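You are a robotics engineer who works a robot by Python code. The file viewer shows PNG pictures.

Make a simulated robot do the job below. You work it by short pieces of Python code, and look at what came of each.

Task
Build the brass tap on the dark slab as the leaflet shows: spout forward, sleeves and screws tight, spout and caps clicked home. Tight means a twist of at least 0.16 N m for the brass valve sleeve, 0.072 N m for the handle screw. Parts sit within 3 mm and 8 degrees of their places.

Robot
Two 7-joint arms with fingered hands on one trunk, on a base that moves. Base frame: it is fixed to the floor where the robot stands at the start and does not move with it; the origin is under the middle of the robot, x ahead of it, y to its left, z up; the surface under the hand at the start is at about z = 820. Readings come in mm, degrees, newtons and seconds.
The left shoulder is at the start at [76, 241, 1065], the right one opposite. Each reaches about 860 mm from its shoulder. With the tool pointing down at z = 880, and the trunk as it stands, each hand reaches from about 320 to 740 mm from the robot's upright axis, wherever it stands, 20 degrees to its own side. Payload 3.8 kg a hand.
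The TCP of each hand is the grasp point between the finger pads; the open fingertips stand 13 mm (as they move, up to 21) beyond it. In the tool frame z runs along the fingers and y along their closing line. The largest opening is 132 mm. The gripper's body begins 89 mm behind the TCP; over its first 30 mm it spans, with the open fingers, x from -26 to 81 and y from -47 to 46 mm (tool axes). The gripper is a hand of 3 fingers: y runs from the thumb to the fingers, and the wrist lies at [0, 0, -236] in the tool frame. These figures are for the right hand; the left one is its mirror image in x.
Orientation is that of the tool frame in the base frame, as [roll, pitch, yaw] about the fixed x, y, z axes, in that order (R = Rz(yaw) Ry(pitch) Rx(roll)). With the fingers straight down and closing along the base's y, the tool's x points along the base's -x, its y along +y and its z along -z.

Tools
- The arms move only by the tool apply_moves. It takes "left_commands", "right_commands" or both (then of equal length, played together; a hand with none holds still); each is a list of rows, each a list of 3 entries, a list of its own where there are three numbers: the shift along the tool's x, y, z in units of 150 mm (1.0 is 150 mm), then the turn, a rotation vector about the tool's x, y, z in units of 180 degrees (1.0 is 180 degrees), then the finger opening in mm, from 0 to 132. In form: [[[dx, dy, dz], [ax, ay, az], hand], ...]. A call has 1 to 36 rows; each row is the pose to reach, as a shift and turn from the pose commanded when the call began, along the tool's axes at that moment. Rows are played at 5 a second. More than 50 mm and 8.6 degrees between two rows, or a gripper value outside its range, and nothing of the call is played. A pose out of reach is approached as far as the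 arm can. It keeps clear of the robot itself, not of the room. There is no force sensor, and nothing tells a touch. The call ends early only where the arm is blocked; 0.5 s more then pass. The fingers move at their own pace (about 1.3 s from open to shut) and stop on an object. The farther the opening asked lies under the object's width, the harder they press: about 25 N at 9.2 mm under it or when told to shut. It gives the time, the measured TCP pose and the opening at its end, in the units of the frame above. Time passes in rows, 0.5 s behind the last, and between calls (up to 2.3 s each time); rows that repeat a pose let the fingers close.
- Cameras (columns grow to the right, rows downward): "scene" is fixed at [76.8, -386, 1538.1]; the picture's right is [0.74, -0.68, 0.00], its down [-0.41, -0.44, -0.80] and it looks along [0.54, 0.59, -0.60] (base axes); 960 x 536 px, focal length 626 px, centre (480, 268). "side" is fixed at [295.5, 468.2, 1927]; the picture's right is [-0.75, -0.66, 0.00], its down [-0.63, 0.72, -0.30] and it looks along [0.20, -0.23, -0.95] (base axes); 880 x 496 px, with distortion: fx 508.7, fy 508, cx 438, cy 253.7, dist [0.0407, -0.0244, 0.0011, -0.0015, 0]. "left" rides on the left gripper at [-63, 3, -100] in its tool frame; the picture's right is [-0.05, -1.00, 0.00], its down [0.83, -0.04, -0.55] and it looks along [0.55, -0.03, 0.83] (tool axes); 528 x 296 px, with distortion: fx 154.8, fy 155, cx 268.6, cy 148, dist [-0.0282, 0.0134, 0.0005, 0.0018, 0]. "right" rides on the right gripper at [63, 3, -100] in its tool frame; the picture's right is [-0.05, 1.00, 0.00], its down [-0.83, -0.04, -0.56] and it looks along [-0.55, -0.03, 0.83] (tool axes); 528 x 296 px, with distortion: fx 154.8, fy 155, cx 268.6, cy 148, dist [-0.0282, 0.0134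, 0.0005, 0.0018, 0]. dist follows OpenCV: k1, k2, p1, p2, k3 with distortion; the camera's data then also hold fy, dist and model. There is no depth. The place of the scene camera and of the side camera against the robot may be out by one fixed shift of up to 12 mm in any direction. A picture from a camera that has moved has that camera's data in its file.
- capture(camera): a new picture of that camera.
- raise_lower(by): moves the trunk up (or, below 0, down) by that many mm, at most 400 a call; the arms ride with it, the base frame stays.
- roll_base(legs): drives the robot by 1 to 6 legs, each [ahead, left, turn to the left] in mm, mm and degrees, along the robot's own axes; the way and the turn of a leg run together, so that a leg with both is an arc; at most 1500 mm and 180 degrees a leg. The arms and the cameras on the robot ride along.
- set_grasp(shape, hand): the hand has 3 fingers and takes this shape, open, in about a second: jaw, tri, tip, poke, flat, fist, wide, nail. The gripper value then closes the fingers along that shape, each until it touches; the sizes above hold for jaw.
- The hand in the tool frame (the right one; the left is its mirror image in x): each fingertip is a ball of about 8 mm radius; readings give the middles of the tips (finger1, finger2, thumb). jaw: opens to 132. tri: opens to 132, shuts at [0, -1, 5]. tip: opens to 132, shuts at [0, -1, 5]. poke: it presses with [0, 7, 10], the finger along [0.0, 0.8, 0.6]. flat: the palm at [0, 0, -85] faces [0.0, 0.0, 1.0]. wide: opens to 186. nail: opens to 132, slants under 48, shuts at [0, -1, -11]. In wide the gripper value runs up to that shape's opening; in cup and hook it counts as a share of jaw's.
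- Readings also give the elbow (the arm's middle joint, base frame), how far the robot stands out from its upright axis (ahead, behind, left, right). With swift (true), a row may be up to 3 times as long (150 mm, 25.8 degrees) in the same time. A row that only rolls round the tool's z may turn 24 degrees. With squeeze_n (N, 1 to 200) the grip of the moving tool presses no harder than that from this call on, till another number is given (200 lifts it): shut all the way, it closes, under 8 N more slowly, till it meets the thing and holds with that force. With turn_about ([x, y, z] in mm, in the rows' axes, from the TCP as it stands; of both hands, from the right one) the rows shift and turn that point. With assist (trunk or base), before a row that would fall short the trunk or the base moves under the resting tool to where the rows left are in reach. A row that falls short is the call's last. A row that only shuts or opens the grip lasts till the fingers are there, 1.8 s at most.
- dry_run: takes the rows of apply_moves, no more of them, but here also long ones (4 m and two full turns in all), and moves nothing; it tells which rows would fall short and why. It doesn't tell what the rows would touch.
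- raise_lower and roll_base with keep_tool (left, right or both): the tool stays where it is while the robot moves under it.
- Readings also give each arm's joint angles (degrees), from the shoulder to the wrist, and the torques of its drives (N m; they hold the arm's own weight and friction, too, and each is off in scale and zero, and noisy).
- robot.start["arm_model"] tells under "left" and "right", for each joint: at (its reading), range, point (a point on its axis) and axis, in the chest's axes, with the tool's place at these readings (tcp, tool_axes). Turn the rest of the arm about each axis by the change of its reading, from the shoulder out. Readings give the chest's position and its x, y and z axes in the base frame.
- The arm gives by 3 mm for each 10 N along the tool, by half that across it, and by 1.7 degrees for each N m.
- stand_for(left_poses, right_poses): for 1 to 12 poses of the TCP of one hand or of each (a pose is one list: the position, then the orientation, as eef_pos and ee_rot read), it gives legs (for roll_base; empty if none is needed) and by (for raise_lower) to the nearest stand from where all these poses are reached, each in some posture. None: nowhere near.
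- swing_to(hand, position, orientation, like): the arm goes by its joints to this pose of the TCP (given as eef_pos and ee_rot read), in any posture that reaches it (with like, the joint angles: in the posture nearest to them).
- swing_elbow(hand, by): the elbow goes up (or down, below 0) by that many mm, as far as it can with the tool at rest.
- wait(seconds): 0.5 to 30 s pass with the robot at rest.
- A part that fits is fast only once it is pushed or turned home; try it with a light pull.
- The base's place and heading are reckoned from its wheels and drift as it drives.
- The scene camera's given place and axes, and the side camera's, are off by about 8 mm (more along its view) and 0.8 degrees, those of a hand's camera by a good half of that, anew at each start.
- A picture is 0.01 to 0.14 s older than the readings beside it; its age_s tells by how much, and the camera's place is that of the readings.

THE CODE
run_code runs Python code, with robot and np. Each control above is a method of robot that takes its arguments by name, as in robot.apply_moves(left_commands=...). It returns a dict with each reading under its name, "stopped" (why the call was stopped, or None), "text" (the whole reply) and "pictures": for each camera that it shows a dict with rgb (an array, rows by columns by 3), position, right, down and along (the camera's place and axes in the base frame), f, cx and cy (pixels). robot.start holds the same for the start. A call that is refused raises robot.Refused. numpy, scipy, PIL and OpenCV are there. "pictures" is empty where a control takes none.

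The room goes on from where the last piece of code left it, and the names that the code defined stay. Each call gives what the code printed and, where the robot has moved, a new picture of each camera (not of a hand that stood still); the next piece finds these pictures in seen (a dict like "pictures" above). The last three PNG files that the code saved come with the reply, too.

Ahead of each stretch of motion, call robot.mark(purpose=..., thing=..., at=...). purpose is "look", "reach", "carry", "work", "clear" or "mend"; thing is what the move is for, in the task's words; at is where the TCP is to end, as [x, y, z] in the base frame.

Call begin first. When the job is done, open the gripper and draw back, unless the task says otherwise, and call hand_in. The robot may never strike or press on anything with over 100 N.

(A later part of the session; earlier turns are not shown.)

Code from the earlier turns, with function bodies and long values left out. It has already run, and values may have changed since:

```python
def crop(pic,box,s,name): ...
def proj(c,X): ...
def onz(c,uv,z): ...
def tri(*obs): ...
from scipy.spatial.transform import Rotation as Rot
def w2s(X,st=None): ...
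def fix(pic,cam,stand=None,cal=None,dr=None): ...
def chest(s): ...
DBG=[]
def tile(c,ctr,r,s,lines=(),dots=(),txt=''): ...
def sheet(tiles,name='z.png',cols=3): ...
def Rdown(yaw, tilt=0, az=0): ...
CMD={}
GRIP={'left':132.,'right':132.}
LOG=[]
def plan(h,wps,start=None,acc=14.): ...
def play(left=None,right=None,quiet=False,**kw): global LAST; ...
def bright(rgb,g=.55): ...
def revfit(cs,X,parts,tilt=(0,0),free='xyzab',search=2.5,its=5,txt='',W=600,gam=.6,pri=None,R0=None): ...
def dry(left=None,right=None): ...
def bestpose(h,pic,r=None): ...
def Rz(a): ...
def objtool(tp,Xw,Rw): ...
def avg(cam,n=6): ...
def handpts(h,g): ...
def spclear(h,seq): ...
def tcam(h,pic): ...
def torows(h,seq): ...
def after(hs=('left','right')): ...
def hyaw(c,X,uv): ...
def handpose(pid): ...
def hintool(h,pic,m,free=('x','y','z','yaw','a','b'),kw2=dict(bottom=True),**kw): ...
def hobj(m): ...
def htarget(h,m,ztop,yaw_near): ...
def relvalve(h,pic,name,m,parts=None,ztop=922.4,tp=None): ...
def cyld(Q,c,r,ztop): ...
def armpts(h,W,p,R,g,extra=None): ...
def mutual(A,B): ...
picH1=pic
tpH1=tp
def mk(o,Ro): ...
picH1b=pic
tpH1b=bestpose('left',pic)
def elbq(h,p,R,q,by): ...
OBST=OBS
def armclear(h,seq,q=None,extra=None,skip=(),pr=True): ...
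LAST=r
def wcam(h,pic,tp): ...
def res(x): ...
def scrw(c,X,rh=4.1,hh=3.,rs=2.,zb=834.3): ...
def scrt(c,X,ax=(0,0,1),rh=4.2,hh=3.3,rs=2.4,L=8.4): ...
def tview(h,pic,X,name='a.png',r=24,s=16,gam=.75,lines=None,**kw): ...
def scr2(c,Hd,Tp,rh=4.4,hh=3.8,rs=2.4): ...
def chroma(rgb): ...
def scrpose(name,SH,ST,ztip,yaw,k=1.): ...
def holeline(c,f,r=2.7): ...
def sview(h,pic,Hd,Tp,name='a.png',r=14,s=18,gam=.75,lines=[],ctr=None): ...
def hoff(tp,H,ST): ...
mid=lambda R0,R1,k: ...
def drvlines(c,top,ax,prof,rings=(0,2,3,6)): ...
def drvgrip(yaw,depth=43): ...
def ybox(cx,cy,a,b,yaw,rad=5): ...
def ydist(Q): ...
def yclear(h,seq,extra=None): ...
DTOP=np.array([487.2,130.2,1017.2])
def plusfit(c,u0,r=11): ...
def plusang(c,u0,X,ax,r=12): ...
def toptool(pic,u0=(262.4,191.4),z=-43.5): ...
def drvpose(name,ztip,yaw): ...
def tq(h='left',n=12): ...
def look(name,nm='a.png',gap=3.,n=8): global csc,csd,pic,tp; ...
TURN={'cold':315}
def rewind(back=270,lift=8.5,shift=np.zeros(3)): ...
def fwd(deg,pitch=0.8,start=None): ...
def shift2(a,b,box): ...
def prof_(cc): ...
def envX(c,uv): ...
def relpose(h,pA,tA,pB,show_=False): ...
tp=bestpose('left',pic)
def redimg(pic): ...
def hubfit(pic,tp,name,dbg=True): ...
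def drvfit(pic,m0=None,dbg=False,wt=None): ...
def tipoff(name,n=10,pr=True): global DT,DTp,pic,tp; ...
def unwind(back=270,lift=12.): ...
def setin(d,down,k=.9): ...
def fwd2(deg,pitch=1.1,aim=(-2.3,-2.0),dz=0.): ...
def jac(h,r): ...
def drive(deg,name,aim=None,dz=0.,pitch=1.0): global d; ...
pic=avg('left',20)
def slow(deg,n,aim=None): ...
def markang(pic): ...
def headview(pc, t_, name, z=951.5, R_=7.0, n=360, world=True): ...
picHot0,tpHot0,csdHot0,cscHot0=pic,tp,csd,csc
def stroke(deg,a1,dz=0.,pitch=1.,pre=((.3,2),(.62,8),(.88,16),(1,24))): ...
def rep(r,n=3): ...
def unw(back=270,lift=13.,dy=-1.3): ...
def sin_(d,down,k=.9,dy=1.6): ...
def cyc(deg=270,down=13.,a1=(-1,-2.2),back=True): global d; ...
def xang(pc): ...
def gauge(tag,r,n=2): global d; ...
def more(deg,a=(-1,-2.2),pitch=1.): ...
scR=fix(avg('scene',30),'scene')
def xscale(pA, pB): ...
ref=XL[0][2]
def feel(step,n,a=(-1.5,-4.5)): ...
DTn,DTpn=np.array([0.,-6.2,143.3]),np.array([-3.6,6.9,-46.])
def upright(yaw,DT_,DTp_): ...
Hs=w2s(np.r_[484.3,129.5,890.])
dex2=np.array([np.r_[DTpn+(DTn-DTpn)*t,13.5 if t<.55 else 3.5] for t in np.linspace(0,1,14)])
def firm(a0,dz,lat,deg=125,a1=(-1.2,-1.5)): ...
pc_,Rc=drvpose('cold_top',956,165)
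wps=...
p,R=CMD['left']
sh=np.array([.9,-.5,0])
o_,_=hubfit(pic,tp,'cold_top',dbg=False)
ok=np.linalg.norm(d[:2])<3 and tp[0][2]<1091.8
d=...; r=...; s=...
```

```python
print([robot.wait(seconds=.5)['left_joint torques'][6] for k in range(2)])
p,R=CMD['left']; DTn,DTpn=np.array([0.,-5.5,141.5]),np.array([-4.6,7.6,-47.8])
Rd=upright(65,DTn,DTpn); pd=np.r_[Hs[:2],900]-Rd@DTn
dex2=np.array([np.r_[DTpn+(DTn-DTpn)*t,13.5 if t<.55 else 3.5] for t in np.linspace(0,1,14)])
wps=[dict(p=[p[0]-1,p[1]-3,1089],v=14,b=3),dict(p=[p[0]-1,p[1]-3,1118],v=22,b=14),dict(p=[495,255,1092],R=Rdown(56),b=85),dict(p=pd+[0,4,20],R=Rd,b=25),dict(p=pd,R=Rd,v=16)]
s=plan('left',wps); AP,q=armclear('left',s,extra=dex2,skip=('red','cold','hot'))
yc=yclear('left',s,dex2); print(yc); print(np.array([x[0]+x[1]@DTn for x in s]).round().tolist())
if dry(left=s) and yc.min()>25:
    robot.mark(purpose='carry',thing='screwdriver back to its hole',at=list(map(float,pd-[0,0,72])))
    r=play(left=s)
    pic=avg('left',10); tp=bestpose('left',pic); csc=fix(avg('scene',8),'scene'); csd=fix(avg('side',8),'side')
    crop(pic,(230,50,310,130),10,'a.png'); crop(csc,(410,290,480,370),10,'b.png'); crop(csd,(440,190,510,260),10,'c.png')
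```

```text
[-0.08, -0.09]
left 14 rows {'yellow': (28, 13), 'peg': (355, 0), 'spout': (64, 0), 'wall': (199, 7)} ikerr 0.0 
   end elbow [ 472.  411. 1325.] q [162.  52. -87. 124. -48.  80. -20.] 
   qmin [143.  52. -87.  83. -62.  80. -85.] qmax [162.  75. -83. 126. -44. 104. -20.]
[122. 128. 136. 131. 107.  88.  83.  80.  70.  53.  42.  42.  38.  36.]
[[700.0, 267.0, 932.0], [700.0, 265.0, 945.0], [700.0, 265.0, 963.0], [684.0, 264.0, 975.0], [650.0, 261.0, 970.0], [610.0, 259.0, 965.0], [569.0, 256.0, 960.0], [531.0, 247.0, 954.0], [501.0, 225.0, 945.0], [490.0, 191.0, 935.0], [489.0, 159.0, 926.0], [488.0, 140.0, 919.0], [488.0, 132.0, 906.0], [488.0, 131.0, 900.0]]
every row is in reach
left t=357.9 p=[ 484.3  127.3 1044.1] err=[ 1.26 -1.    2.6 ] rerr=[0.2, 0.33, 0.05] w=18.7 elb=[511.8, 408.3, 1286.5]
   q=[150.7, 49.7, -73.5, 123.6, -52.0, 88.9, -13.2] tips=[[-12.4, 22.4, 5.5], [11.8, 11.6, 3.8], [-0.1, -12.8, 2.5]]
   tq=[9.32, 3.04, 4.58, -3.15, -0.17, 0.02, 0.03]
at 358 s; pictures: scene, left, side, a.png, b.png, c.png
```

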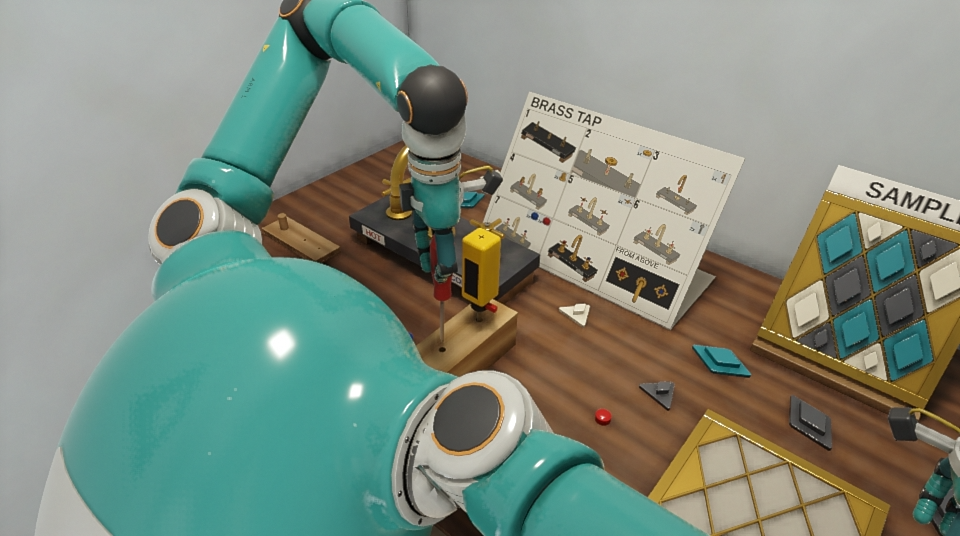

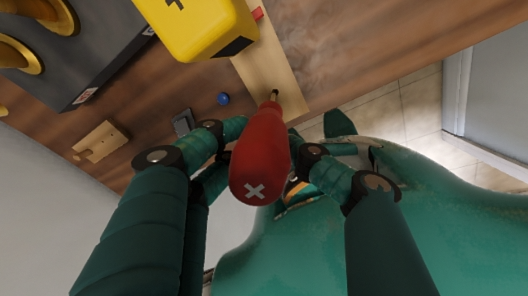

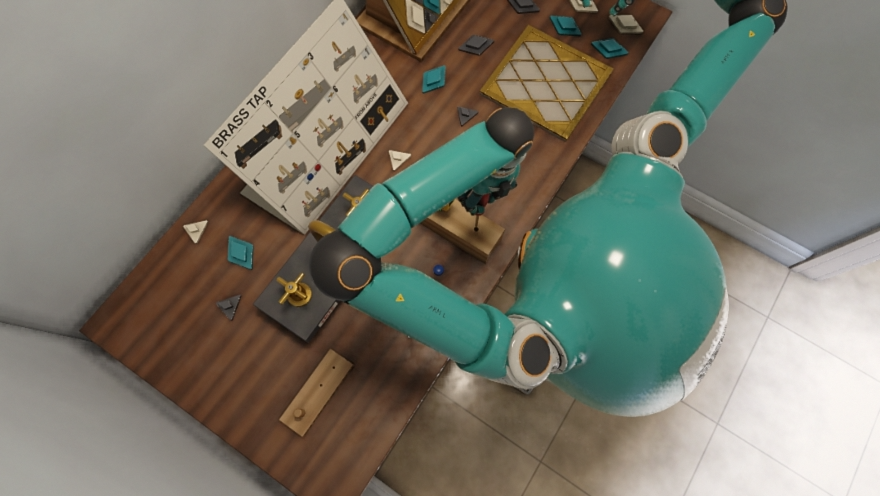

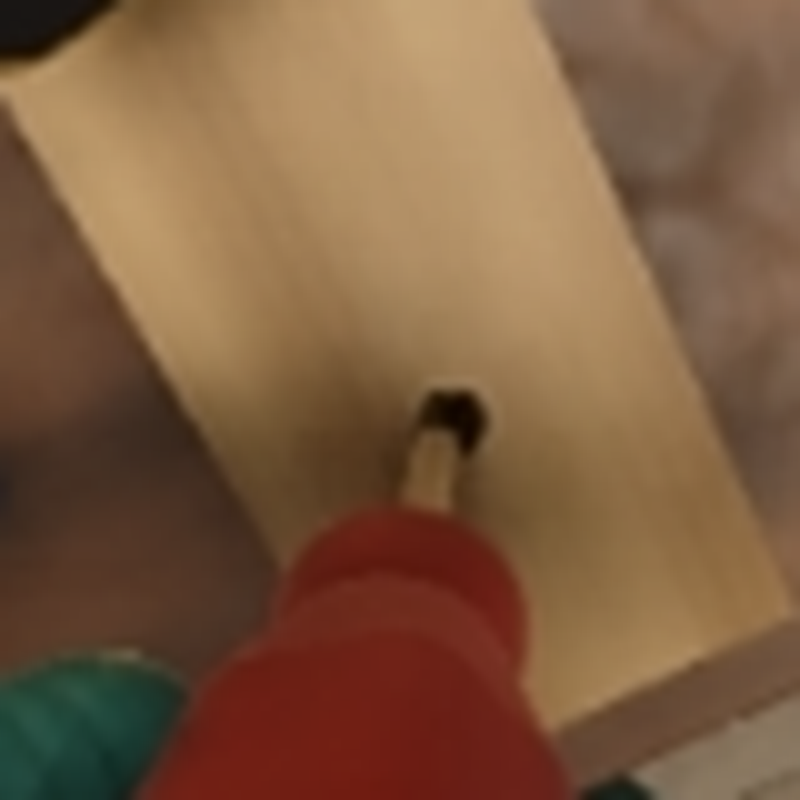

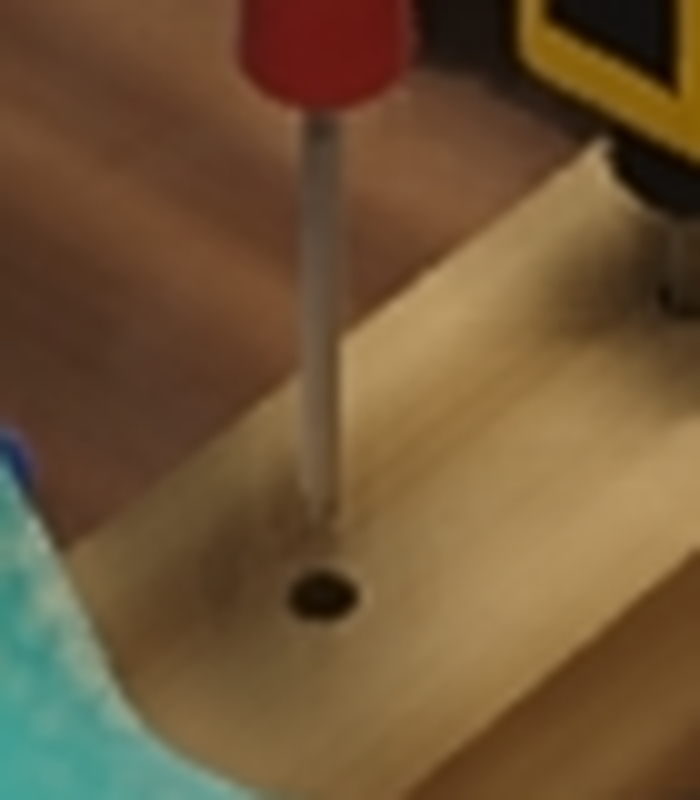

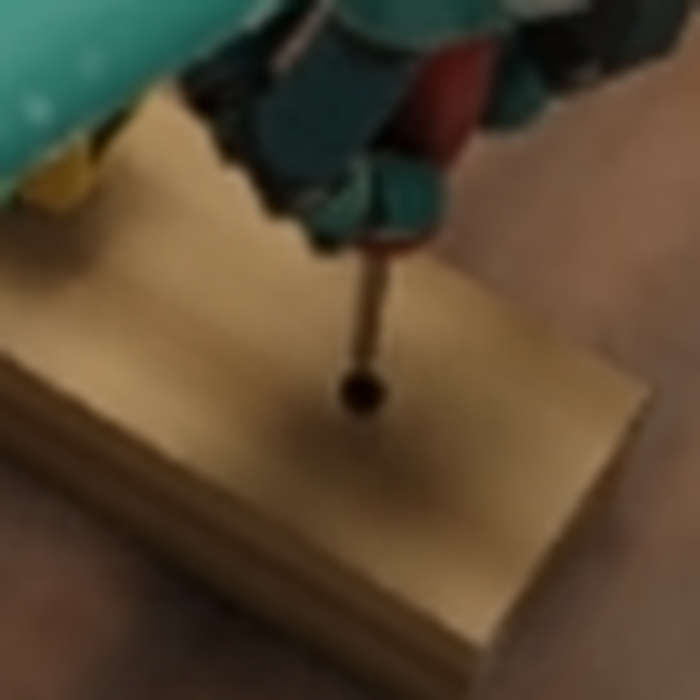

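```python
cl=wcam('left',pic,tp)
def px(o,u,v): return (o[0]+u/10-.5,o[1]+v/10-.5)
H3=tri((csc,px((410,290),323,595)),(csd,px((440,190),362,393))); T3=tri((csc,px((410,290),322,520)),(csd,px((440,190),364,368))); U3=tri((csc,px((410,290),323,110)),(csd,px((440,190),378,255)))
print(H3,T3,U3)
ct_=tcam('left',pic); ho,_=objtool(tp,np.r_[484.3,129.5,890.],np.eye(3))
hT=onz(ct_,px((230,50),453,424),ho[2]); tT=onz(ct_,px((230,50),438,428),141.5); print(ho,hT,tT,'world off',tp[1]@(hT-tT))
T_,tip=drvfit(pic,m0=(DTpn,DTn)); print(T_,tip,'axis',tp[1]@(T_-tip)/189.3)
for c_ in (csc,csd): print(proj(c_,H3[0]),proj(c_,H3[0]+[0,0,13]),proj(c_,H3[0]+[0,0,90]))
```

```text
(array([484.56, 129.27, 890.91]), [0.0, 0.0]) (array([485.07, 129.46, 905.61]), [0.0, 0.0]) (array([486.82, 132.24, 978.99]), [2.5, 2.5])
[ -0.02  -6.11 153.08] [  0.22  -6.97 153.08] [ -1.89  -4.29 141.5 ] world off [ -2.53  -0.89 -11.77]
[ -7.38   7.72 -47.8 ] [ -2.48  -4.97 141.5 ] axis [ 0.01 -0.01  1.  ]
[441.79 349.01] [441.57 342.56] [440.23 301.99]
[475.7  228.79] [476.09 226.68] [478.65 213.13]
at 358 s; pictures: none, as the robot has not moved
```

```python
p,R=CMD['left']; sh=np.array([-.9,-.7,0])
s=[(p+sh*a-[0,0,z],R,0) for a,z in ((.7,3),(1,8),(1,14),(1,20))]
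r=play(left=s); ez=r['left_eef_pos'][2]-CMD['left'][0][2]
if ez<3.6 and r['left_joint torques'][0]>7.6:
    p,R=CMD['left']; s=plan('left',[dict(p=[p[0]+.5,p[1],975],v=18,b=0),dict(p=[p[0]+.5,p[1],969.5],v=5)]); r=play(left=s)
csc=fix(avg('scene',8),'scene'); crop(csc,(400,240,500,380),7,'b.png'); print(proj(csc,DTOP))
```

```text
left t=359.1 p=[ 482.8  126.5 1024.7] err=[ 0.66 -1.1   3.2 ] rerr=[0.11, 0.38, 0.05] w=18.8 elb=[516.6, 409.8, 1277.1]
   q=[149.0, 48.9, -74.6, 126.0, -54.4, 86.6, -11.5] tips=[[-12.4, 22.4, 5.5], [11.8, 11.6, 3.8], [-0.1, -12.8, 2.5]]
   tq=[10.02, 2.76, 4.76, -2.89, -0.19, 0.04, 0.04]
left t=360.6 p=[484.5 126.2 970.3] err=[ 1.86 -1.4   0.8 ] rerr=[0.11, 0.38, 0.05] w=18.6 elb=[536.7, 404.9, 1252.9]
   q=[144.3, 46.7, -78.3, 130.7, -62.1, 81.8, -7.4] tips=[[-12.4, 22.4, 5.5], [11.8, 11.6, 3.8], [-0.1, -12.8, 2.5]]
   tq=[10.17, 3.13, 4.76, -2.96, -0.32, 0.23, -0.04]
[440.61 280.16]
at 361 s; pictures: scene, left, side, b.png
```

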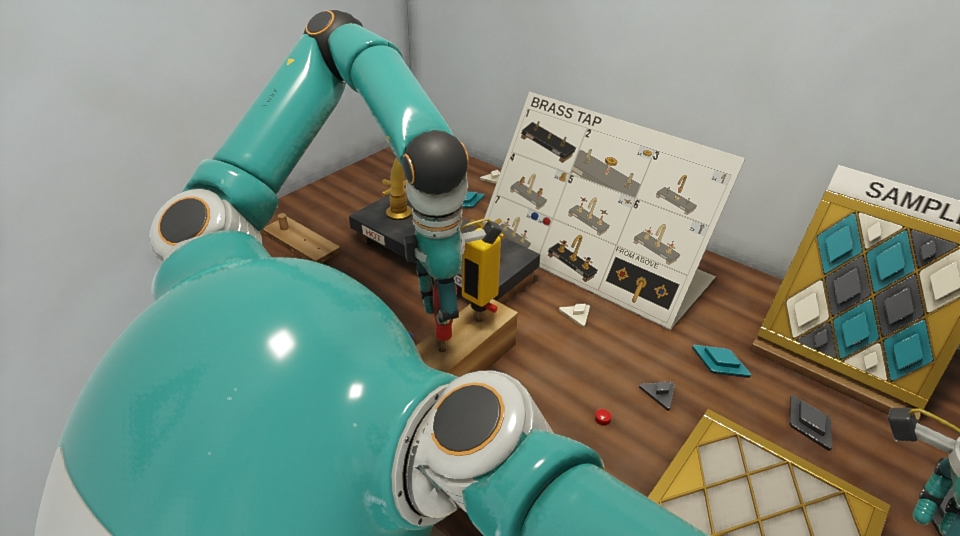

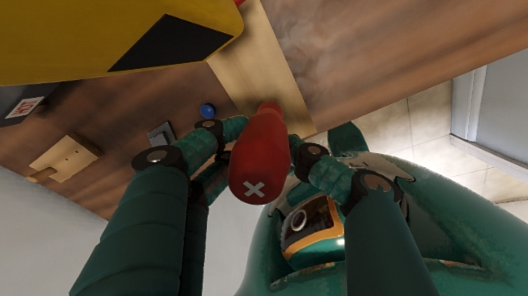

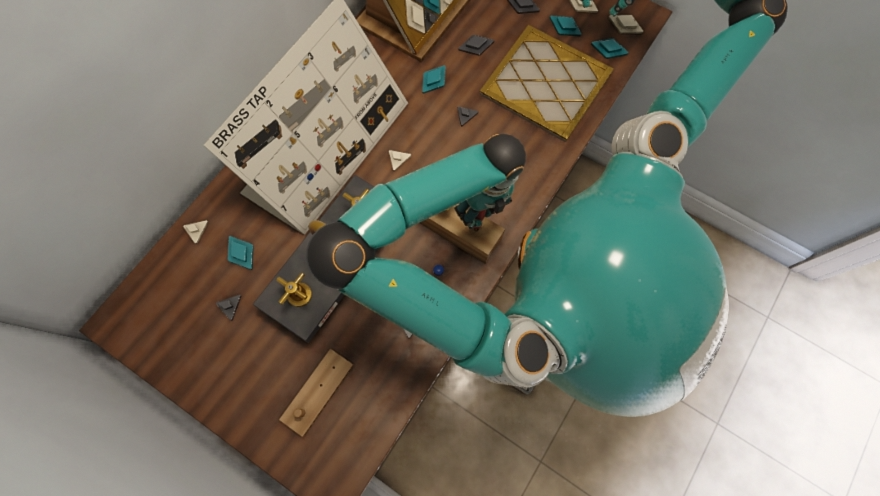

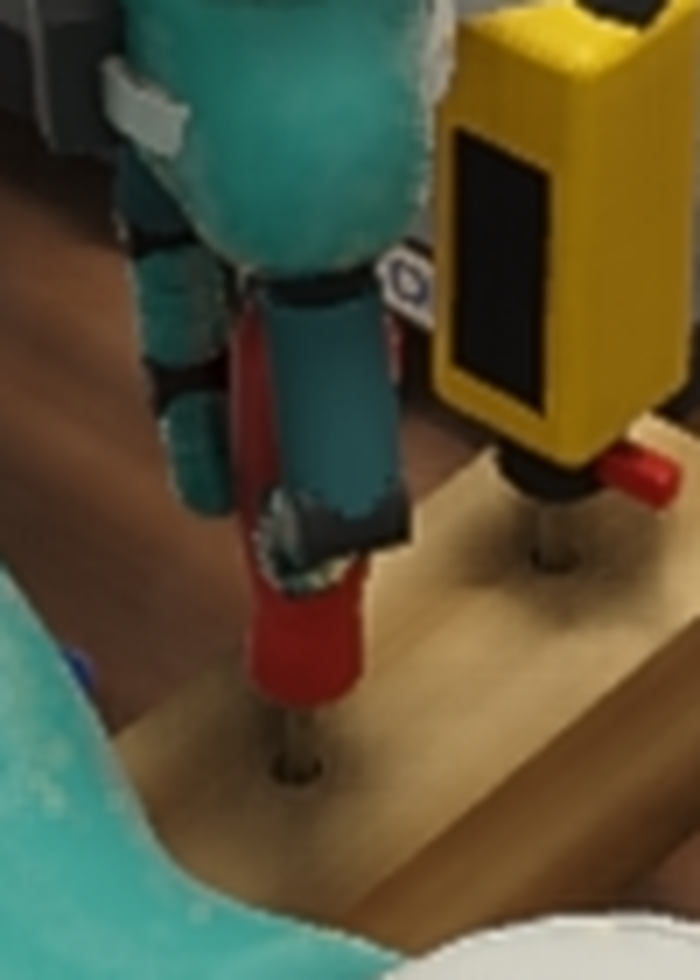

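```python
p,R=CMD['left']; print([yclear('left',[(p+[0,0,z],R,g)])[0] for z in (0,30,60) for g in (40,80,132)])
ts=[]
for pc,t_ in ((picH1,tpH1),(picH1b,tpH1b),(pic,tp)):
    c_=wcam('left',pc,t_)
    for X in ([608.3,-79.3,825],[497.4,239.5,825]):
        u=proj(c_,np.array(X)); print(u,np.array(X)-c_['position'])
        if 10<u[0]<518 and 10<u[1]<286 and np.linalg.norm(np.array(X)-c_['position'])<420: ts.append(tile(dict(c_,rgb=bright(pc['rgb'],.7)),u,22,13,[],np.zeros((0,2)),''))
for c_ in (csc,csd,scR,csdHot0):
    for X in ([608.3,-79.3,825],[497.4,239.5,825]):
        ts.append(tile(dict(c_,rgb=bright(c_['rgb'],.7)),proj(c_,np.array(X)),14,20,[],np.zeros((0,2)),''))
ts=ts[:4]+ts[-4:]
sheet(ts,'a.png',4)
```

```text
[np.float64(23.0), np.float64(23.0), np.float64(23.0), np.float64(25.0), np.float64(23.0), np.float64(26.0), np.float64(27.0), np.float64(24.0), np.float64(29.0)]
[189.22  22.13] [  55.29   25.7  -143.18]
[179.4  238.73] [ -55.61  344.5  -143.18]
[151.76  15.14] [  56.04   27.95 -103.13]
[166.89 263.79] [ -54.86  346.75 -103.13]
[ 416.01 -103.19] [  76.73 -179.49 -311.59]
[222.96  98.02] [ -34.17  139.31 -311.59]
at 361 s; pictures: none, as the robot has not moved
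```

```python
print(len(ts),[t.size for t in ts]); sheet(ts,'caps.png',4); import os; print(os.getcwd(),os.path.getsize('caps.png'))
```

```text
8 [(585, 585), (585, 585), (585, 585), (585, 585), (580, 580), (580, 580), (580, 580), (580, 580)]
/workdir/runs/start0 546322
at 361 s; pictures: none, as the robot has not moved
```

View /workdir/runs/start0/caps.png

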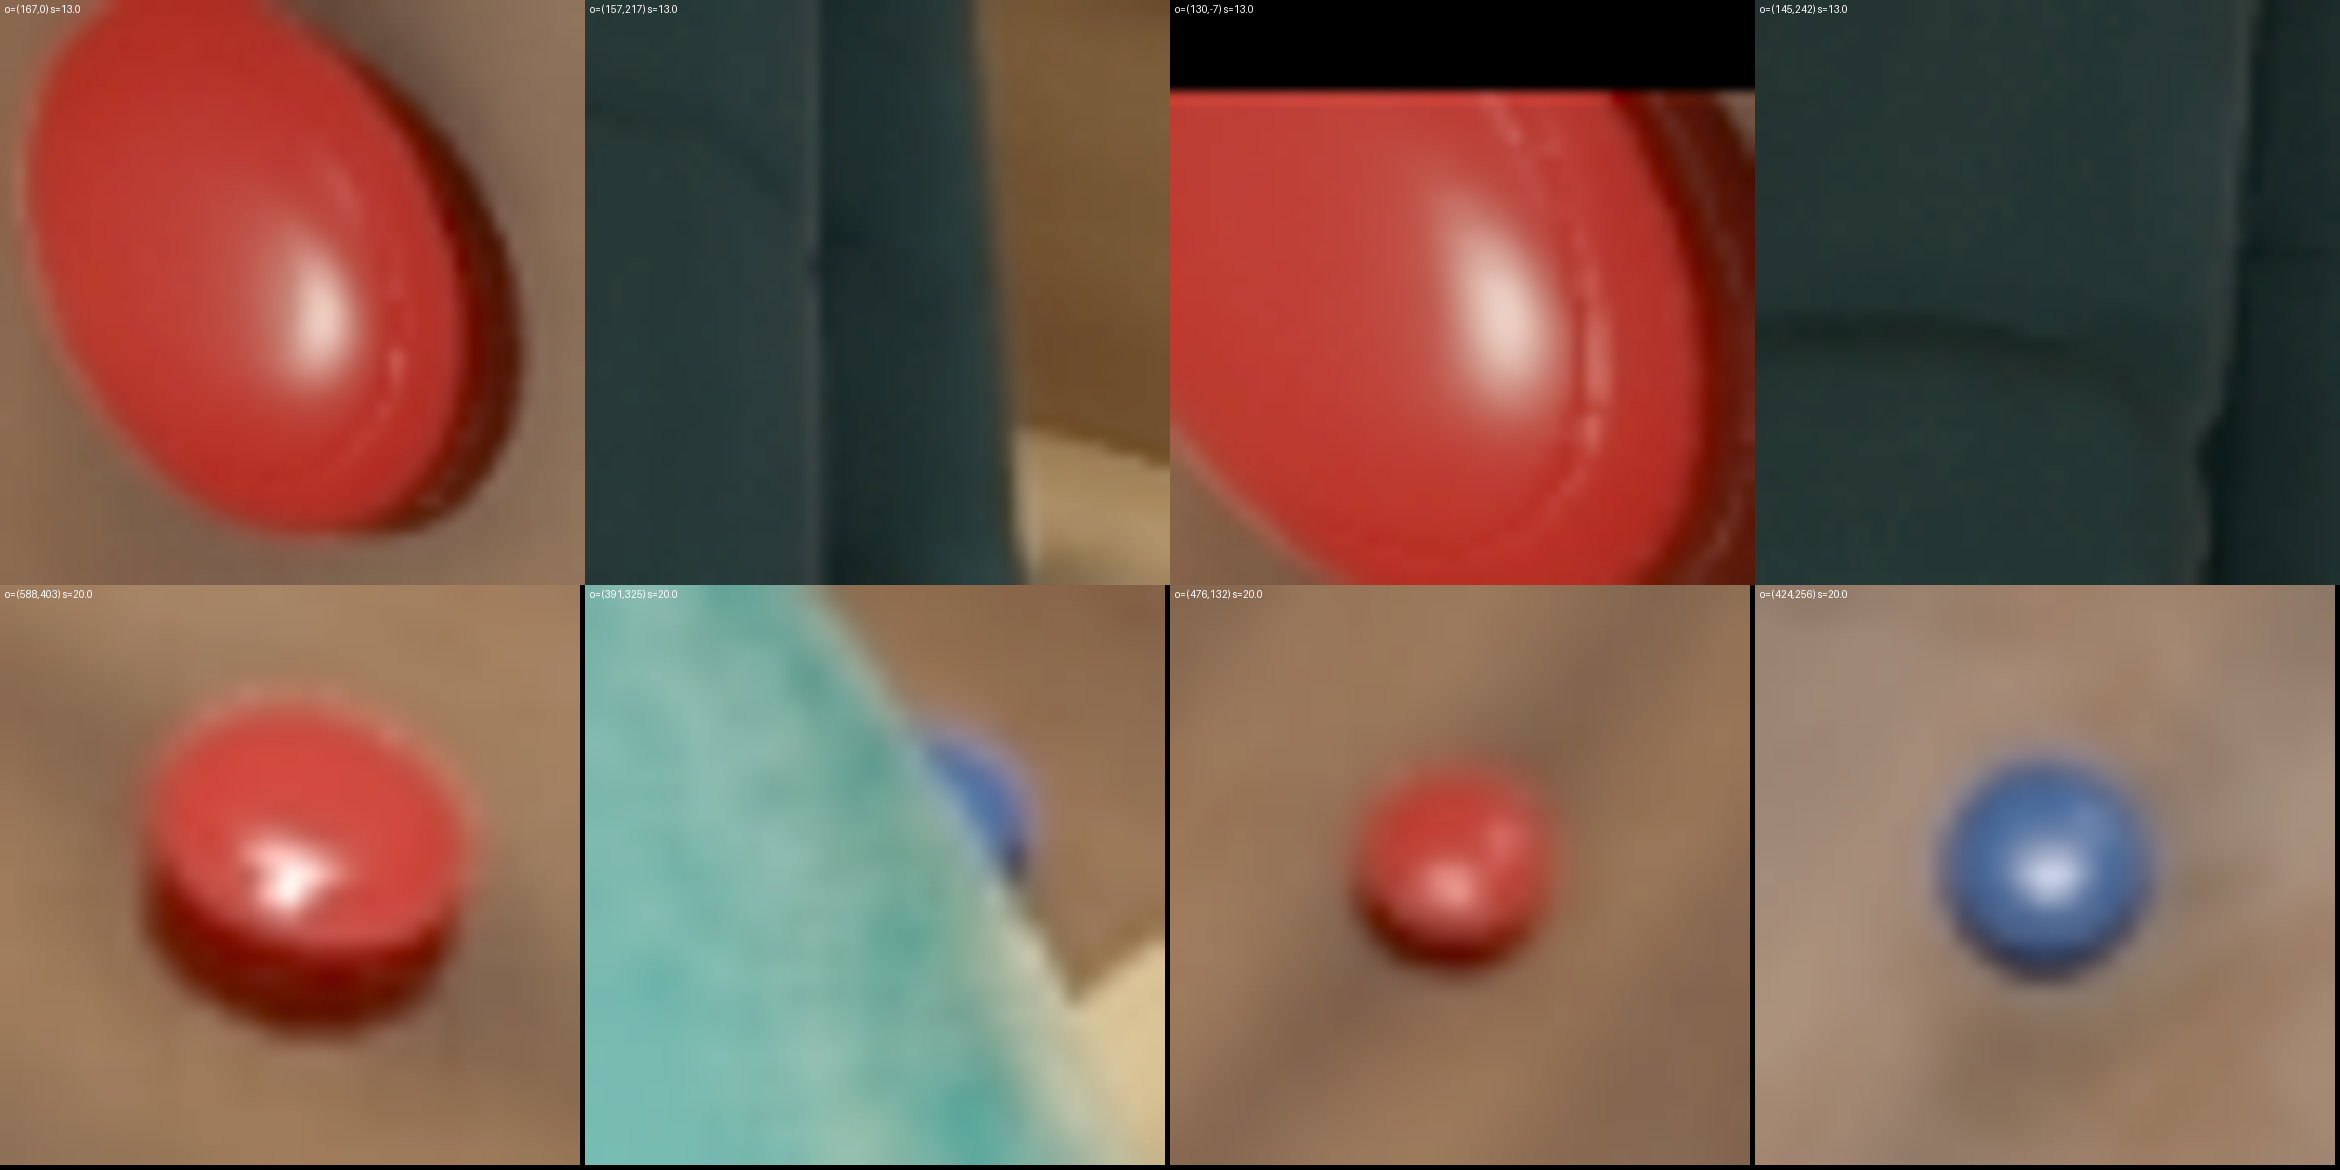

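```python
for i in list(range(0,24))+list(range(52,74)):
    r_=LOG[i]; print(i,r_['t'],'L z',r_['left_eef_pos'][2],'w',r_['left_width'],r_['left_fingertips'],'tq1',r_['left_joint torques'][0],('| R z',r_['right_eef_pos'][2],r_['right_width'],r_['right_fingertips']) if i<24 else '')
cH=wcam('left',picH1,tpH1)
for rr in (11.,11.5,12.):
  for hh in (8.,9.,10.):
    DBG.clear()
    f,e=revfit([cH,scR],np.array([608.3,-79.3,821.]),[[(rr,0,(110,250),None),(rr,hh,[(40,320)],None)],[(rr,0,(115,245),None),(rr,hh,[(60,300)],None)]],free='xyz',search=2,W=500); print(rr,hh,f[:3],e)
```

```text
0 3.7 L z 1188.1 w 132.1 [[-12.5, 74.1, 4.7], [12.4, 74.2, 5.0], [0.1, -74.8, 3.3]] tq1 2.62 ('| R z', 883.8, 76.2, [[11.6, 44.9, 5.8], [-12.0, 45.2, 6.2], [-0.5, -47.4, 3.9]])
1 5.3 L z 1188.2 w 132.1 [[-12.5, 74.1, 4.7], [12.4, 74.2, 5.0], [0.1, -74.8, 3.3]] tq1 2.14 ('| R z', 833.9, 76.2, [[11.6, 44.9, 5.8], [-12.0, 45.2, 6.2], [-0.5, -47.4, 3.9]])
2 6.8 L z 1188.1 w 132.1 [[-12.5, 74.1, 4.7], [12.4, 74.2, 5.0], [0.1, -74.8, 3.3]] tq1 2.68 ('| R z', 833.4, 46.9, [[11.8, 31.0, 5.3], [-11.9, 30.9, 4.8], [0.9, -30.8, 4.0]])
3 9.3 L z 1188.2 w 132.1 [[-12.5, 74.1, 4.7], [12.4, 74.2, 5.0], [0.1, -74.8, 3.3]] tq1 2.41 ('| R z', 1085.2, 39.0, [[11.3, 28.3, 4.7], [-12.3, 28.7, 4.7], [0.1, -28.7, 4.1]])
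4 12.0 L z 1188.4 w 132.1 [[-12.5, 74.1, 4.7], [12.4, 74.2, 5.0], [0.1, -74.8, 3.3]] tq1 2.3 ('| R z', 833.8, 65.5, [[11.6, 41.8, 5.3], [-11.3, 40.7, 4.9], [0.1, -41.8, 4.8]])
5 12.9 L z 1188.1 w 132.1 [[-12.5, 74.1, 4.7], [12.4, 74.2, 5.0], [0.1, -74.8, 3.3]] tq1 2.64 ('| R z', 845.8, 65.8, [[11.6, 41.8, 5.3], [-11.3, 40.7, 4.9], [0.1, -41.8, 4.8]])
6 15.9 L z 1188.1 w 132.1 [[-12.5, 74.1, 4.7], [12.4, 74.2, 5.0], [0.1, -74.8, 3.3]] tq1 2.6 ('| R z', 845.8, 62.7, [[12.0, 36.6, -1.5], [-12.4, 35.3, -1.2], [-1.1, -38.1, -1.5]])
7 18.2 L z 1188.0 w 132.1 [[-12.5, 74.1, 4.7], [12.4, 74.2, 5.0], [0.1, -74.8, 3.3]] tq1 2.8 ('| R z', 823.4, 45.8, [[11.6, 28.7, -10.0], [-12.1, 29.2, -10.6], [0.1, -33.1, -7.5]])
8 21.3 L z 1188.0 w 132.1 [[-12.5, 74.1, 4.7], [12.4, 74.2, 5.0], [0.1, -74.8, 3.3]] tq1 2.62 ('| R z', 818.6, 46.6, [[12.1, 29.2, -11.8], [-12.1, 29.2, -10.6], [0.4, -33.9, -10.4]])
9 22.6 L z 1188.1 w 132.1 [[-12.5, 74.1, 4.7], [12.4, 74.2, 5.0], [0.1, -74.8, 3.3]] tq1 2.51 ('| R z', 836.3, 45.5, [[11.8, 30.9, -10.1], [-12.4, 28.8, -9.7], [-1.0, -32.1, -11.2]])
10 26.2 L z 1188.1 w 132.1 [[-12.5, 74.1, 4.7], [12.4, 74.2, 5.0], [0.1, -74.8, 3.3]] tq1 2.94 ('| R z', 1082.5, 45.6, [[11.8, 29.6, -10.7], [-12.2, 28.9, -11.2], [-0.4, -32.7, -11.1]])
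11 30.7 L z 1188.1 w 132.1 [[-12.5, 74.1, 4.7], [12.4, 74.2, 5.0], [0.1, -74.8, 3.3]] tq1 2.8 ('| R z', 922.5, 45.6, [[12.6, 29.3, -11.2], [-12.2, 28.9, -11.2], [-0.5, -33.1, -9.7]])
12 32.2 L z 1188.1 w 132.1 [[-12.5, 74.1, 4.7], [12.4, 74.2, 5.0], [0.1, -74.8, 3.3]] tq1 2.6 ('| R z', 905.3, 45.6, [[12.6, 29.3, -11.2], [-12.2, 28.9, -11.2], [-0.5, -33.1, -9.7]])
13 33.5 L z 1187.7 w 132.1 [[-12.5, 74.1, 4.7], [12.4, 74.2, 5.0], [0.1, -74.8, 3.3]] tq1 2.72 ('| R z', 881.7, 45.6, [[12.6, 29.3, -11.2], [-12.2, 28.9, -11.2], [-0.5, -33.1, -9.7]])
14 35.8 L z 1187.8 w 132.1 [[-12.5, 74.1, 4.7], [12.4, 74.2, 5.0], [0.1, -74.8, 3.3]] tq1 2.21 ('| R z', 991.3, 61.6, [[11.7, 39.3, -2.4], [-11.5, 39.1, -1.8], [0.3, -40.6, -2.8]])
15 38.9 L z 1061.9 w 59.3 [[-12.1, 37.4, 4.9], [12.0, 37.8, 5.2], [0.4, -39.8, 3.7]] tq1 3.45 ('| R z', 987.5, 70.2, [[11.1, 42.9, 4.7], [-12.1, 43.4, 4.6], [0.0, -44.4, 4.2]])
16 40.7 L z 961.1 w 50.0 [[-12.6, 33.3, 5.3], [12.5, 32.7, 5.1], [0.1, -34.3, 4.6]] tq1 2.82 ('| R z', 987.7, 70.2, [[11.1, 42.9, 4.7], [-12.1, 43.4, 4.6], [0.0, -44.4, 4.2]])
17 43.0 L z 960.6 w 11.1 [[-12.0, 10.5, 4.1], [11.9, 13.8, 5.3], [-0.6, -14.6, 4.2]] tq1 2.86 ('| R z', 987.6, 70.2, [[11.1, 42.9, 4.7], [-12.1, 43.4, 4.6], [0.0, -44.4, 4.2]])
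18 44.8 L z 1015.4 w 11.0 [[-12.0, 10.5, 4.1], [12.1, 13.9, 6.4], [-0.2, -13.1, 3.7]] tq1 2.95 ('| R z', 987.5, 70.2, [[11.1, 42.9, 4.7], [-12.1, 43.4, 4.6], [0.0, -44.4, 4.2]])
19 49.1 L z 1053.2 w 10.9 [[-12.0, 10.5, 4.1], [12.1, 13.9, 6.4], [-0.2, -13.1, 3.7]] tq1 13.78 ('| R z', 987.4, 70.2, [[11.1, 42.9, 4.7], [-12.1, 43.4, 4.6], [0.0, -44.4, 4.2]])
20 50.1 L z 1044.5 w 10.9 [[-12.0, 10.5, 4.1], [12.1, 13.9, 6.4], [-0.2, -13.1, 3.7]] tq1 13.99 ('| R z', 987.5, 70.2, [[11.1, 42.9, 4.7], [-12.1, 43.4, 4.6], [0.0, -44.4, 4.2]])
21 52.2 L z 1029.8 w 10.6 [[-12.0, 10.5, 4.1], [12.1, 13.9, 6.4], [-0.2, -13.1, 3.7]] tq1 14.0 ('| R z', 987.5, 70.2, [[11.1, 42.9, 4.7], [-12.1, 43.4, 4.6], [0.0, -44.4, 4.2]])
22 53.9 L z 1016.2 w 11.7 [[-12.0, 10.5, 4.1], [12.1, 13.9, 6.4], [-0.2, -13.1, 3.7]] tq1 8.39 ('| R z', 987.2, 70.2, [[11.1, 42.9, 4.7], [-12.1, 43.4, 4.6], [0.0, -44.4, 4.2]])
23 54.9 L z 1017.8 w 11.1 [[-12.0, 10.5, 4.1], [12.1, 13.9, 6.4], [-0.2, -13.1, 3.7]] tq1 16.54 ('| R z', 987.4, 70.2, [[11.1, 42.9, 4.7], [-12.1, 43.4, 4.6], [0.0, -44.4, 4.2]])
52 145.5 L z 943.6 w 27.7 [[-11.6, 20.4, 6.5], [12.1, 22.0, 5.3], [0.2, -22.8, 3.2]] tq1 8.72 
53 146.4 L z 939.5 w 131.3 [[-12.8, 68.0, 7.7], [12.0, 70.4, 5.9], [-0.1, -72.1, 6.0]] tq1 11.19 
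54 148.6 L z 940.8 w 131.1 [[-12.6, 74.4, 5.4], [12.1, 74.4, 5.2], [0.1, -75.2, 4.7]] tq1 9.71 
55 151.4 L z 872.6 w 23.2 [[-11.7, 18.1, 5.2], [12.8, 18.9, 4.7], [0.4, -19.7, 4.6]] tq1 3.39 
56 152.7 L z 849.0 w 12.6 [[-11.9, 13.5, 3.9], [12.1, 13.7, 5.0], [-0.2, -13.2, 3.8]] tq1 4.14 
57 154.0 L z 849.3 w 1.3 [[-11.8, 10.1, 5.9], [12.5, 3.6, 2.7], [0.2, -8.1, 3.0]] tq1 3.62 
58 155.3 L z 870.7 w 1.3 [[-11.8, 10.1, 5.9], [12.5, 3.6, 2.7], [0.2, -8.1, 3.0]] tq1 4.09 
59 158.3 L z 977.8 w 0.0 [[-11.8, 8.8, 5.9], [12.5, 3.6, 2.7], [0.2, -8.8, 3.9]] tq1 10.41 
60 159.0 L z 972.1 w 0.0 [[-11.8, 8.8, 5.9], [12.5, 3.6, 2.7], [0.2, -8.8, 3.9]] tq1 10.13 
61 160.2 L z 964.4 w 0.0 [[-11.8, 8.8, 5.9], [12.5, 3.6, 2.7], [0.2, -8.8, 3.9]] tq1 10.21 
62 160.9 L z 962.1 w 0.0 [[-11.8, 8.8, 5.9], [12.5, 3.6, 2.7], [0.2, -8.8, 3.9]] tq1 10.14 
63 162.5 L z 970.8 w 15.8 [[-12.1, 16.4, 5.9], [12.9, 15.1, 4.9], [-0.5, -16.8, 4.5]] tq1 10.44 
64 165.4 L z 861.3 w 15.8 [[-12.1, 16.4, 5.9], [12.9, 15.1, 4.9], [-0.5, -16.8, 4.5]] tq1 3.31 
65 166.4 L z 849.8 w 13.9 [[-12.0, 13.8, 4.7], [11.7, 13.7, 5.7], [-0.6, -14.5, 4.3]] tq1 3.3 
66 167.6 L z 849.9 w 2.0 [[-12.7, 11.1, 5.0], [11.9, 4.4, 2.5], [0.4, -7.5, 2.0]] tq1 3.2 
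67 168.8 L z 871.4 w 0.0 [[-12.3, 9.9, 5.2], [11.2, 4.1, 3.3], [-0.1, -9.1, 4.4]] tq1 3.26 
68 173.0 L z 976.7 w 0.0 [[-12.3, 9.9, 5.2], [12.4, 4.6, 5.0], [-0.1, -9.1, 4.4]] tq1 13.45 
69 173.7 L z 974.9 w 0.0 [[-12.3, 9.9, 5.2], [12.4, 4.6, 5.0], [-0.1, -9.1, 4.4]] tq1 13.15 
70 174.5 L z 968.5 w 0.0 [[-12.3, 9.9, 5.2], [12.4, 4.6, 5.0], [-0.1, -9.1, 4.4]] tq1 13.28 
71 175.4 L z 961.2 w 0.0 [[-12.3, 9.9, 5.2], [12.4, 4.6, 5.0], [-0.1, -9.1, 4.4]] tq1 13.44 
72 177.3 L z 974.7 w 41.6 [[-11.8, 29.4, 5.1], [11.9, 29.4, 6.4], [-0.1, -31.2, 3.8]] tq1 13.56 
73 180.2 L z 1037.1 w 42.3 [[-12.0, 29.8, 4.6], [12.7, 30.1, 5.9], [-0.1, -31.2, 3.8]] tq1 9.36 
11.0 8.0 [607.45 -79.77 823.41] 0.25
11.0 9.0 [607.83 -79.69 822.13] 0.2
11.0 10.0 [607.82 -79.7  821.66] 0.15
11.5 8.0 [608.98 -79.11 821.26] 0.18
11.5 9.0 [608.67 -79.33 821.26] 0.16
11.5 10.0 [608.63 -79.36 820.78] 0.1
12.0 8.0 [609.7  -79.08 820.84] 0.33
12.0 9.0 [609.24 -79.28 821.39] 0.27
12.0 10.0 [609.13 -79.3  821.03] 0.19
at 361 s; pictures: none, as the robot has not moved
```

```python
p,R=CMD['left']; OBST['red']=(np.array([489.5,131,0]),16,1018)
BL=w2s(np.array([497.4,239.5,821.])); Rb=Rdown(97.6); capT=np.array([0,-1.2,0]); pb=np.r_[BL[:2],866]-Rb@capT
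up=R@np.array([-2,2,0]); 
s0=[(p,R,52)]
GRIP['left']=52
s1=plan('left',[dict(p=p+up+[0,0,72],v=30,b=12),dict(p=[498,228,1046],R=Rdown(85),b=45,g=52),dict(p=pb+[0,0,45],R=Rb,g=36,b=30),dict(p=pb,v=22)])
GRIP['left']=0
AP,q=armclear('left',s1[2:],skip=('cold','hot')); print(yclear('left',s1))
def redd(seq):
    o=[]
    for p_,R_,g in seq:
        HP=handpts('left',max(g,10)); Q=p_+HP[:,:3]@R_.T; o.append((cyld(np.c_[Q,HP[:,3]],np.array([489.5,131,0]),13,1018)-HP[:,3]).min())
    return np.round(o)
print(redd(s1)); print(np.array([x[0] for x in s1]).round().tolist()); dry(left=s0+s1)
```

```text
left 11 rows {'yellow': (19, 0), 'red': (7, 0), 'peg': (123, 10), 'spout': (31, 10), 'wall': (198, 6)} ikerr 0.6 
   end elbow [517. 512. 975.] q [ 83.  51. -38. 144. -87. 115.  17.] 
   qmin [ 83.  49. -85. 125. -87.  78. -12.] qmax [149.  73. -38. 144. -50. 115.  18.]
[23. 23. 24. 31. 52. 50. 46. 42. 41. 40. 40. 40. 40.]
[ 8.  9. 10. 14. 11. 26. 38. 28. 33. 36. 36. 36. 36.]
[[483.0, 128.0, 976.0], [484.0, 128.0, 994.0], [485.0, 128.0, 1022.0], [487.0, 141.0, 1042.0], [491.0, 175.0, 1044.0], [496.0, 209.0, 1040.0], [499.0, 231.0, 1012.0], [500.0, 236.0, 973.0], [501.0, 239.0, 936.0], [501.0, 241.0, 911.0], [501.0, 242.0, 890.0], [501.0, 242.0, 872.0], [501.0, 242.0, 866.0]]
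every row is in reach
at 361 s; pictures: scene, side
```

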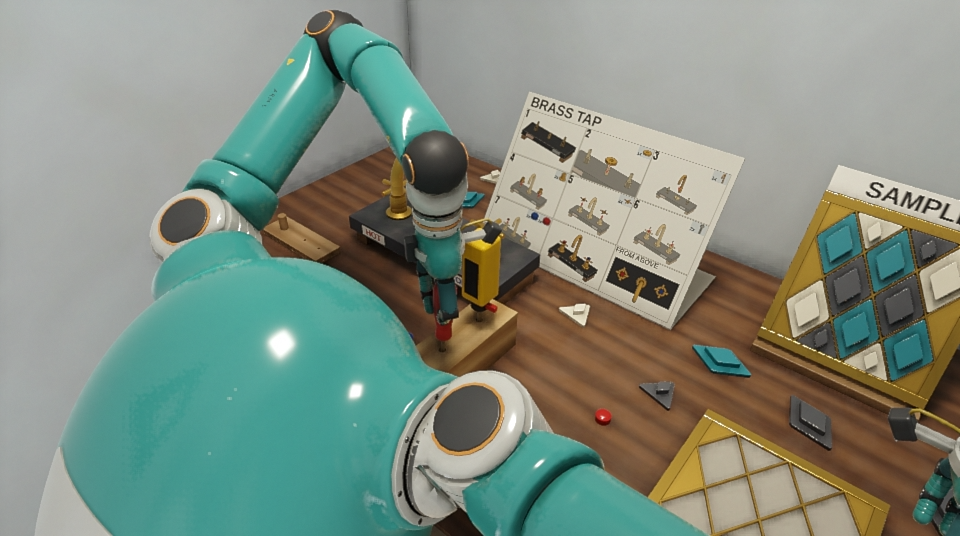

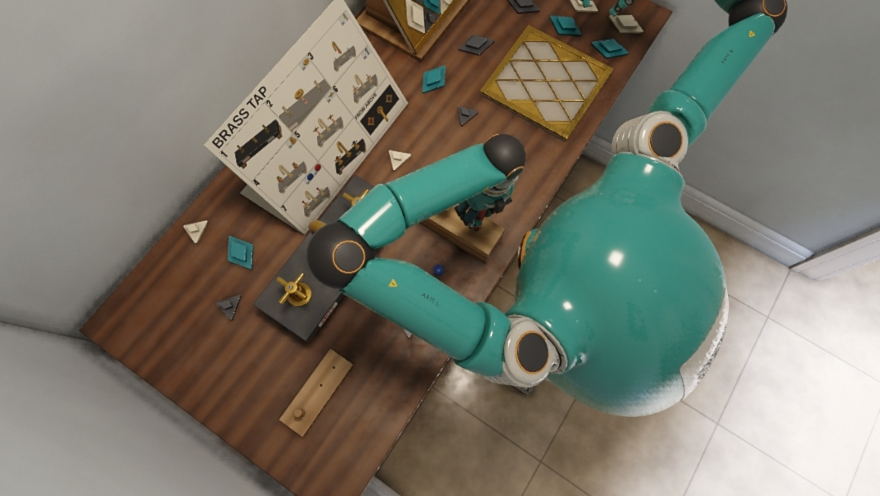

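```python
s2=s0+s1+plan('left',[dict(p=pb-[0,0,32],g=36)],start=s1[-1][:2])
print(robot.dry_run(left_commands=torows('left',s2))['text'])
pr,Rr=CMD['right']; print(pr,Rr,LAST['right_joint angles'],LAST['right_elbow'] if 'right_elbow' in LAST else [k for k in LAST])
for yaw in (-60,-30,0,30,60,97):
    Rb_=Rdown(yaw); pb_=np.r_[BL[:2],834]
    s=plan('right',[dict(p=[590,-150,1085],R=mid(Rr,Rb_,.3),b=80),dict(p=[515,120,1095],R=mid(Rr,Rb_,.8),b=50),dict(p=[503,242,1060],R=Rb_,b=40,g=36),dict(p=pb_)])
    print(yaw); AP,q=armclear('right',s,skip=('hot',))
print(robot.dry_run(right_commands=torows('right',s))['text'])
```

```text
every row is in reach
left fingertips at the last pose, as now bent (base frame): [[511.0, 264.0, 828.0], [488.0, 251.0, 830.0], [504.0, 228.0, 832.0]]
[ 602.7 -448.7  982. ] [[-0.17  0.99  0.  ]
 [ 0.99  0.17  0.  ]
 [ 0.    0.   -1.  ]] [137.5, 127.1, -96.9, 100.8, 101.3, -104.1, -1.8] [315.9, -461.1, 1136.8]
-60
right 26 rows {'yellow': (26, 17), 'red': (38, 23), 'peg': (345, 25), 'cold': (84, 24), 'spout': (63, 21), 'wall': (483, 20)} ikerr 0.0 
   end elbow [ 552.    8. 1250.] q [ 154.   14. -108.  105.  121.  -50.  168.] 
   qmin [ 138.   14. -108.   95.  102. -109.    0.] qmax [166. 127. -84. 122. 139. -50. 168.]
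-30
right 26 rows {'yellow': (26, 17), 'red': (49, 23), 'peg': (334, 25), 'cold': (107, 22), 'spout': (52, 21), 'wall': (472, 19)} ikerr 0.0 
   end elbow [ 568.   -1. 1233.] q [ 149.   16. -104.  105.  116.  -54.  142.] 
   qmin [ 138.   16. -104.   95.  102. -109.    0.] qmax [163. 127. -84. 122. 137. -54. 142.]
0
right 26 rows {'yellow': (26, 16), 'red': (46, 25), 'peg': (323, 25), 'cold': (104, 22), 'spout': (71, 21), 'wall': (457, 19)} ikerr 0.0 
   end elbow [ 577.   -6. 1221.] q [ 146.   16. -102.  105.  113.  -57.  113.] 
   qmin [ 138.   16. -102.   95.  102. -109.    0.] qmax [161. 127. -83. 122. 135. -57. 113.]
30
right 26 rows {'yellow': (26, 16), 'red': (53, 16), 'peg': (332, 25), 'cold': (104, 22), 'spout': (78, 20), 'wall': (460, 19)} ikerr 0.0 
   end elbow [ 586.  -11. 1209.] q [144.  17. -99. 105. 110. -60.  85.] 
   qmin [ 138.   17.  -99.   95.  102. -109.   -0.] qmax [159. 127. -81. 122. 135. -60.  85.]
60
right 26 rows {'yellow': (24, 25), 'red': (37, 24), 'peg': (342, 25), 'cold': (116, 23), 'spout': (77, 20), 'wall': (481, 20)} ikerr 0.0 
   end elbow [ 593.  -15. 1196.] q [141.  17. -97. 105. 108. -63.  56.] 
   qmin [ 138.   17.  -97.   95.  102. -109.   -0.] qmax [157. 127. -79. 122. 134. -63.  56.]
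97
right 26 rows {'yellow': (20, 25), 'red': (32, 23), 'peg': (341, 25), 'cold': (116, 24), 'spout': (84, 20), 'wall': (484, 20)} ikerr 0.0 
   end elbow [ 601.  -19. 1180.] q [138.  18. -94. 105. 105. -67.  20.] 
   qmin [ 138.   18.  -96.   95.  102. -109.   -1.] qmax [154. 127. -76. 122. 133. -67.  32.]
right hand would fall short: row 14, 15, 16, 17, 18, 19, 20, 21, 22, 23, 24, 25, 26 (row 14: the arm would meet the other arm; short by 9.0 mm and 1.0 degrees; the last pose is in reach with the trunk moved by -50.0 mm; with assist the robot looks for a place from which the rows are in reach)
right fingertips at the last pose, as now bent (base frame): [[486.0, 269.0, 828.0], [510.0, 272.0, 828.0], [506.0, 208.0, 829.0]]
at 361 s; pictures: scene, side
```

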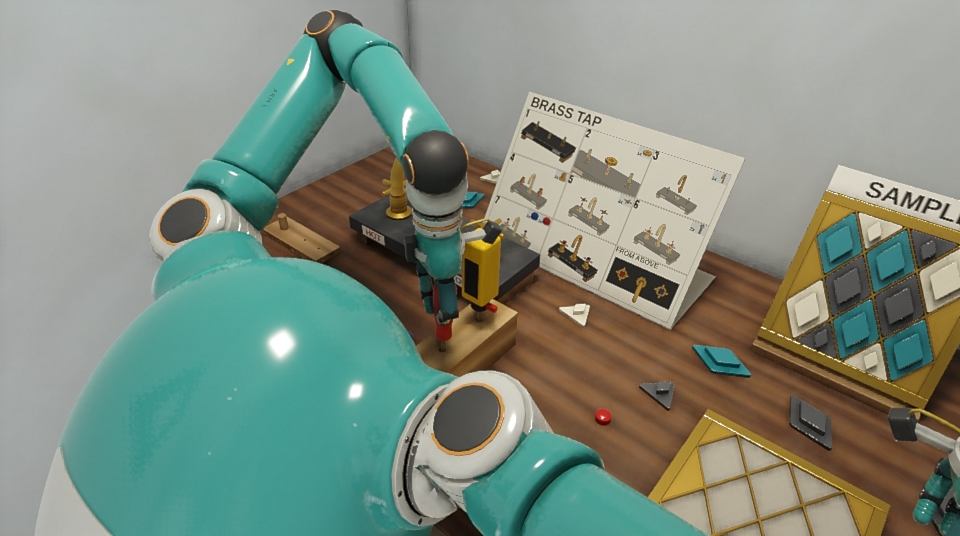

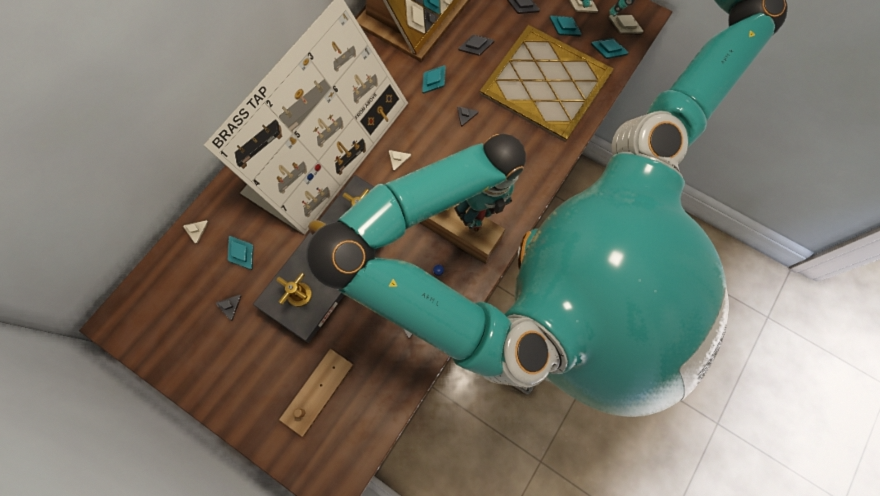

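```python
print(chest(LAST))
def leanR(yaw,deg,az):
    a=np.radians(az); return Rot.from_rotvec(np.radians(deg)*np.array([-np.sin(a),np.cos(a),0])).as_matrix()@Rdown(yaw)
for lean in (0,3,5,7):
    Rb=leanR(75,lean,-15); pb=np.r_[BL[:2],866]-Rb@capT
    GRIP['left']=52
    s1=plan('left',[dict(p=p+up+[0,0,74],v=30,b=12),dict(p=[505,228,1046],R=mid(R,Rb,.8),b=45,g=52),dict(p=pb+[3,0,45],R=Rb,g=36,b=30),dict(p=pb,v=22)])
    GRIP['left']=0
    s2=s1+plan('left',[dict(p=pb-[0,0,32],g=36)],start=s1[-1][:2])
    print(lean); AP,q=armclear('left',s2[2:],skip=('cold',)); print(yclear('left',s2).min(),redd(s2)[3:].min())
```

```text
(array([ 249.4,   83.8, 1070.2]), array([[ 0.89, -0.1 ,  0.45],
       [ 0.09,  1.  ,  0.04],
       [-0.46,  0.  ,  0.89]]))
0
left 15 rows {'yellow': (19, 0), 'red': (7, 0), 'peg': (104, 14), 'hot': (100, 10), 'spout': (32, 11), 'wall': (196, 8)} ikerr 1.2 
   end elbow [503. 514. 947.] q [ 77.  50. -40. 144. -95. 115.  -9.] 
   qmin [ 77.  49. -82. 125. -95.  80. -18.] qmax [149.  72. -38. 144. -51. 115.  -5.]
23.0 12.0
3
left 15 rows {'yellow': (19, 0), 'red': (7, 0), 'peg': (255, 14), 'hot': (191, 14), 'spout': (45, 14), 'wall': (201, 6)} ikerr 0.0 
   end elbow [ 513.  528. 1145.] q [120.  67. -89. 143. -86.  76. -10.] 
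   qmin [120.  49. -89. 125. -86.  76. -19.] qmax [149.  71. -72. 143. -50.  93. -10.]
23.0 12.0
5
left 15 rows {'yellow': (19, 0), 'red': (7, 0), 'peg': (256, 14), 'hot': (188, 14), 'spout': (40, 14), 'wall': (204, 7)} ikerr 0.0 
   end elbow [ 515.  526. 1144.] q [120.  66. -89. 141. -83.  76. -12.] 
   qmin [120.  49. -89. 125. -83.  76. -20.] qmax [149.  71. -72. 141. -50.  93. -11.]
23.0 12.0
7
left 15 rows {'yellow': (19, 0), 'red': (7, 0), 'peg': (256, 14), 'hot': (186, 14), 'spout': (35, 14), 'wall': (207, 7)} ikerr 0.0 
   end elbow [ 518.  524. 1143.] q [120.  66. -89. 140. -81.  77. -13.] 
   qmin [120.  49. -89. 124. -81.  77. -20.] qmax [149.  70. -72. 140. -49.  94. -11.]
23.0 12.0
at 361 s; pictures: none, as the robot has not moved
```

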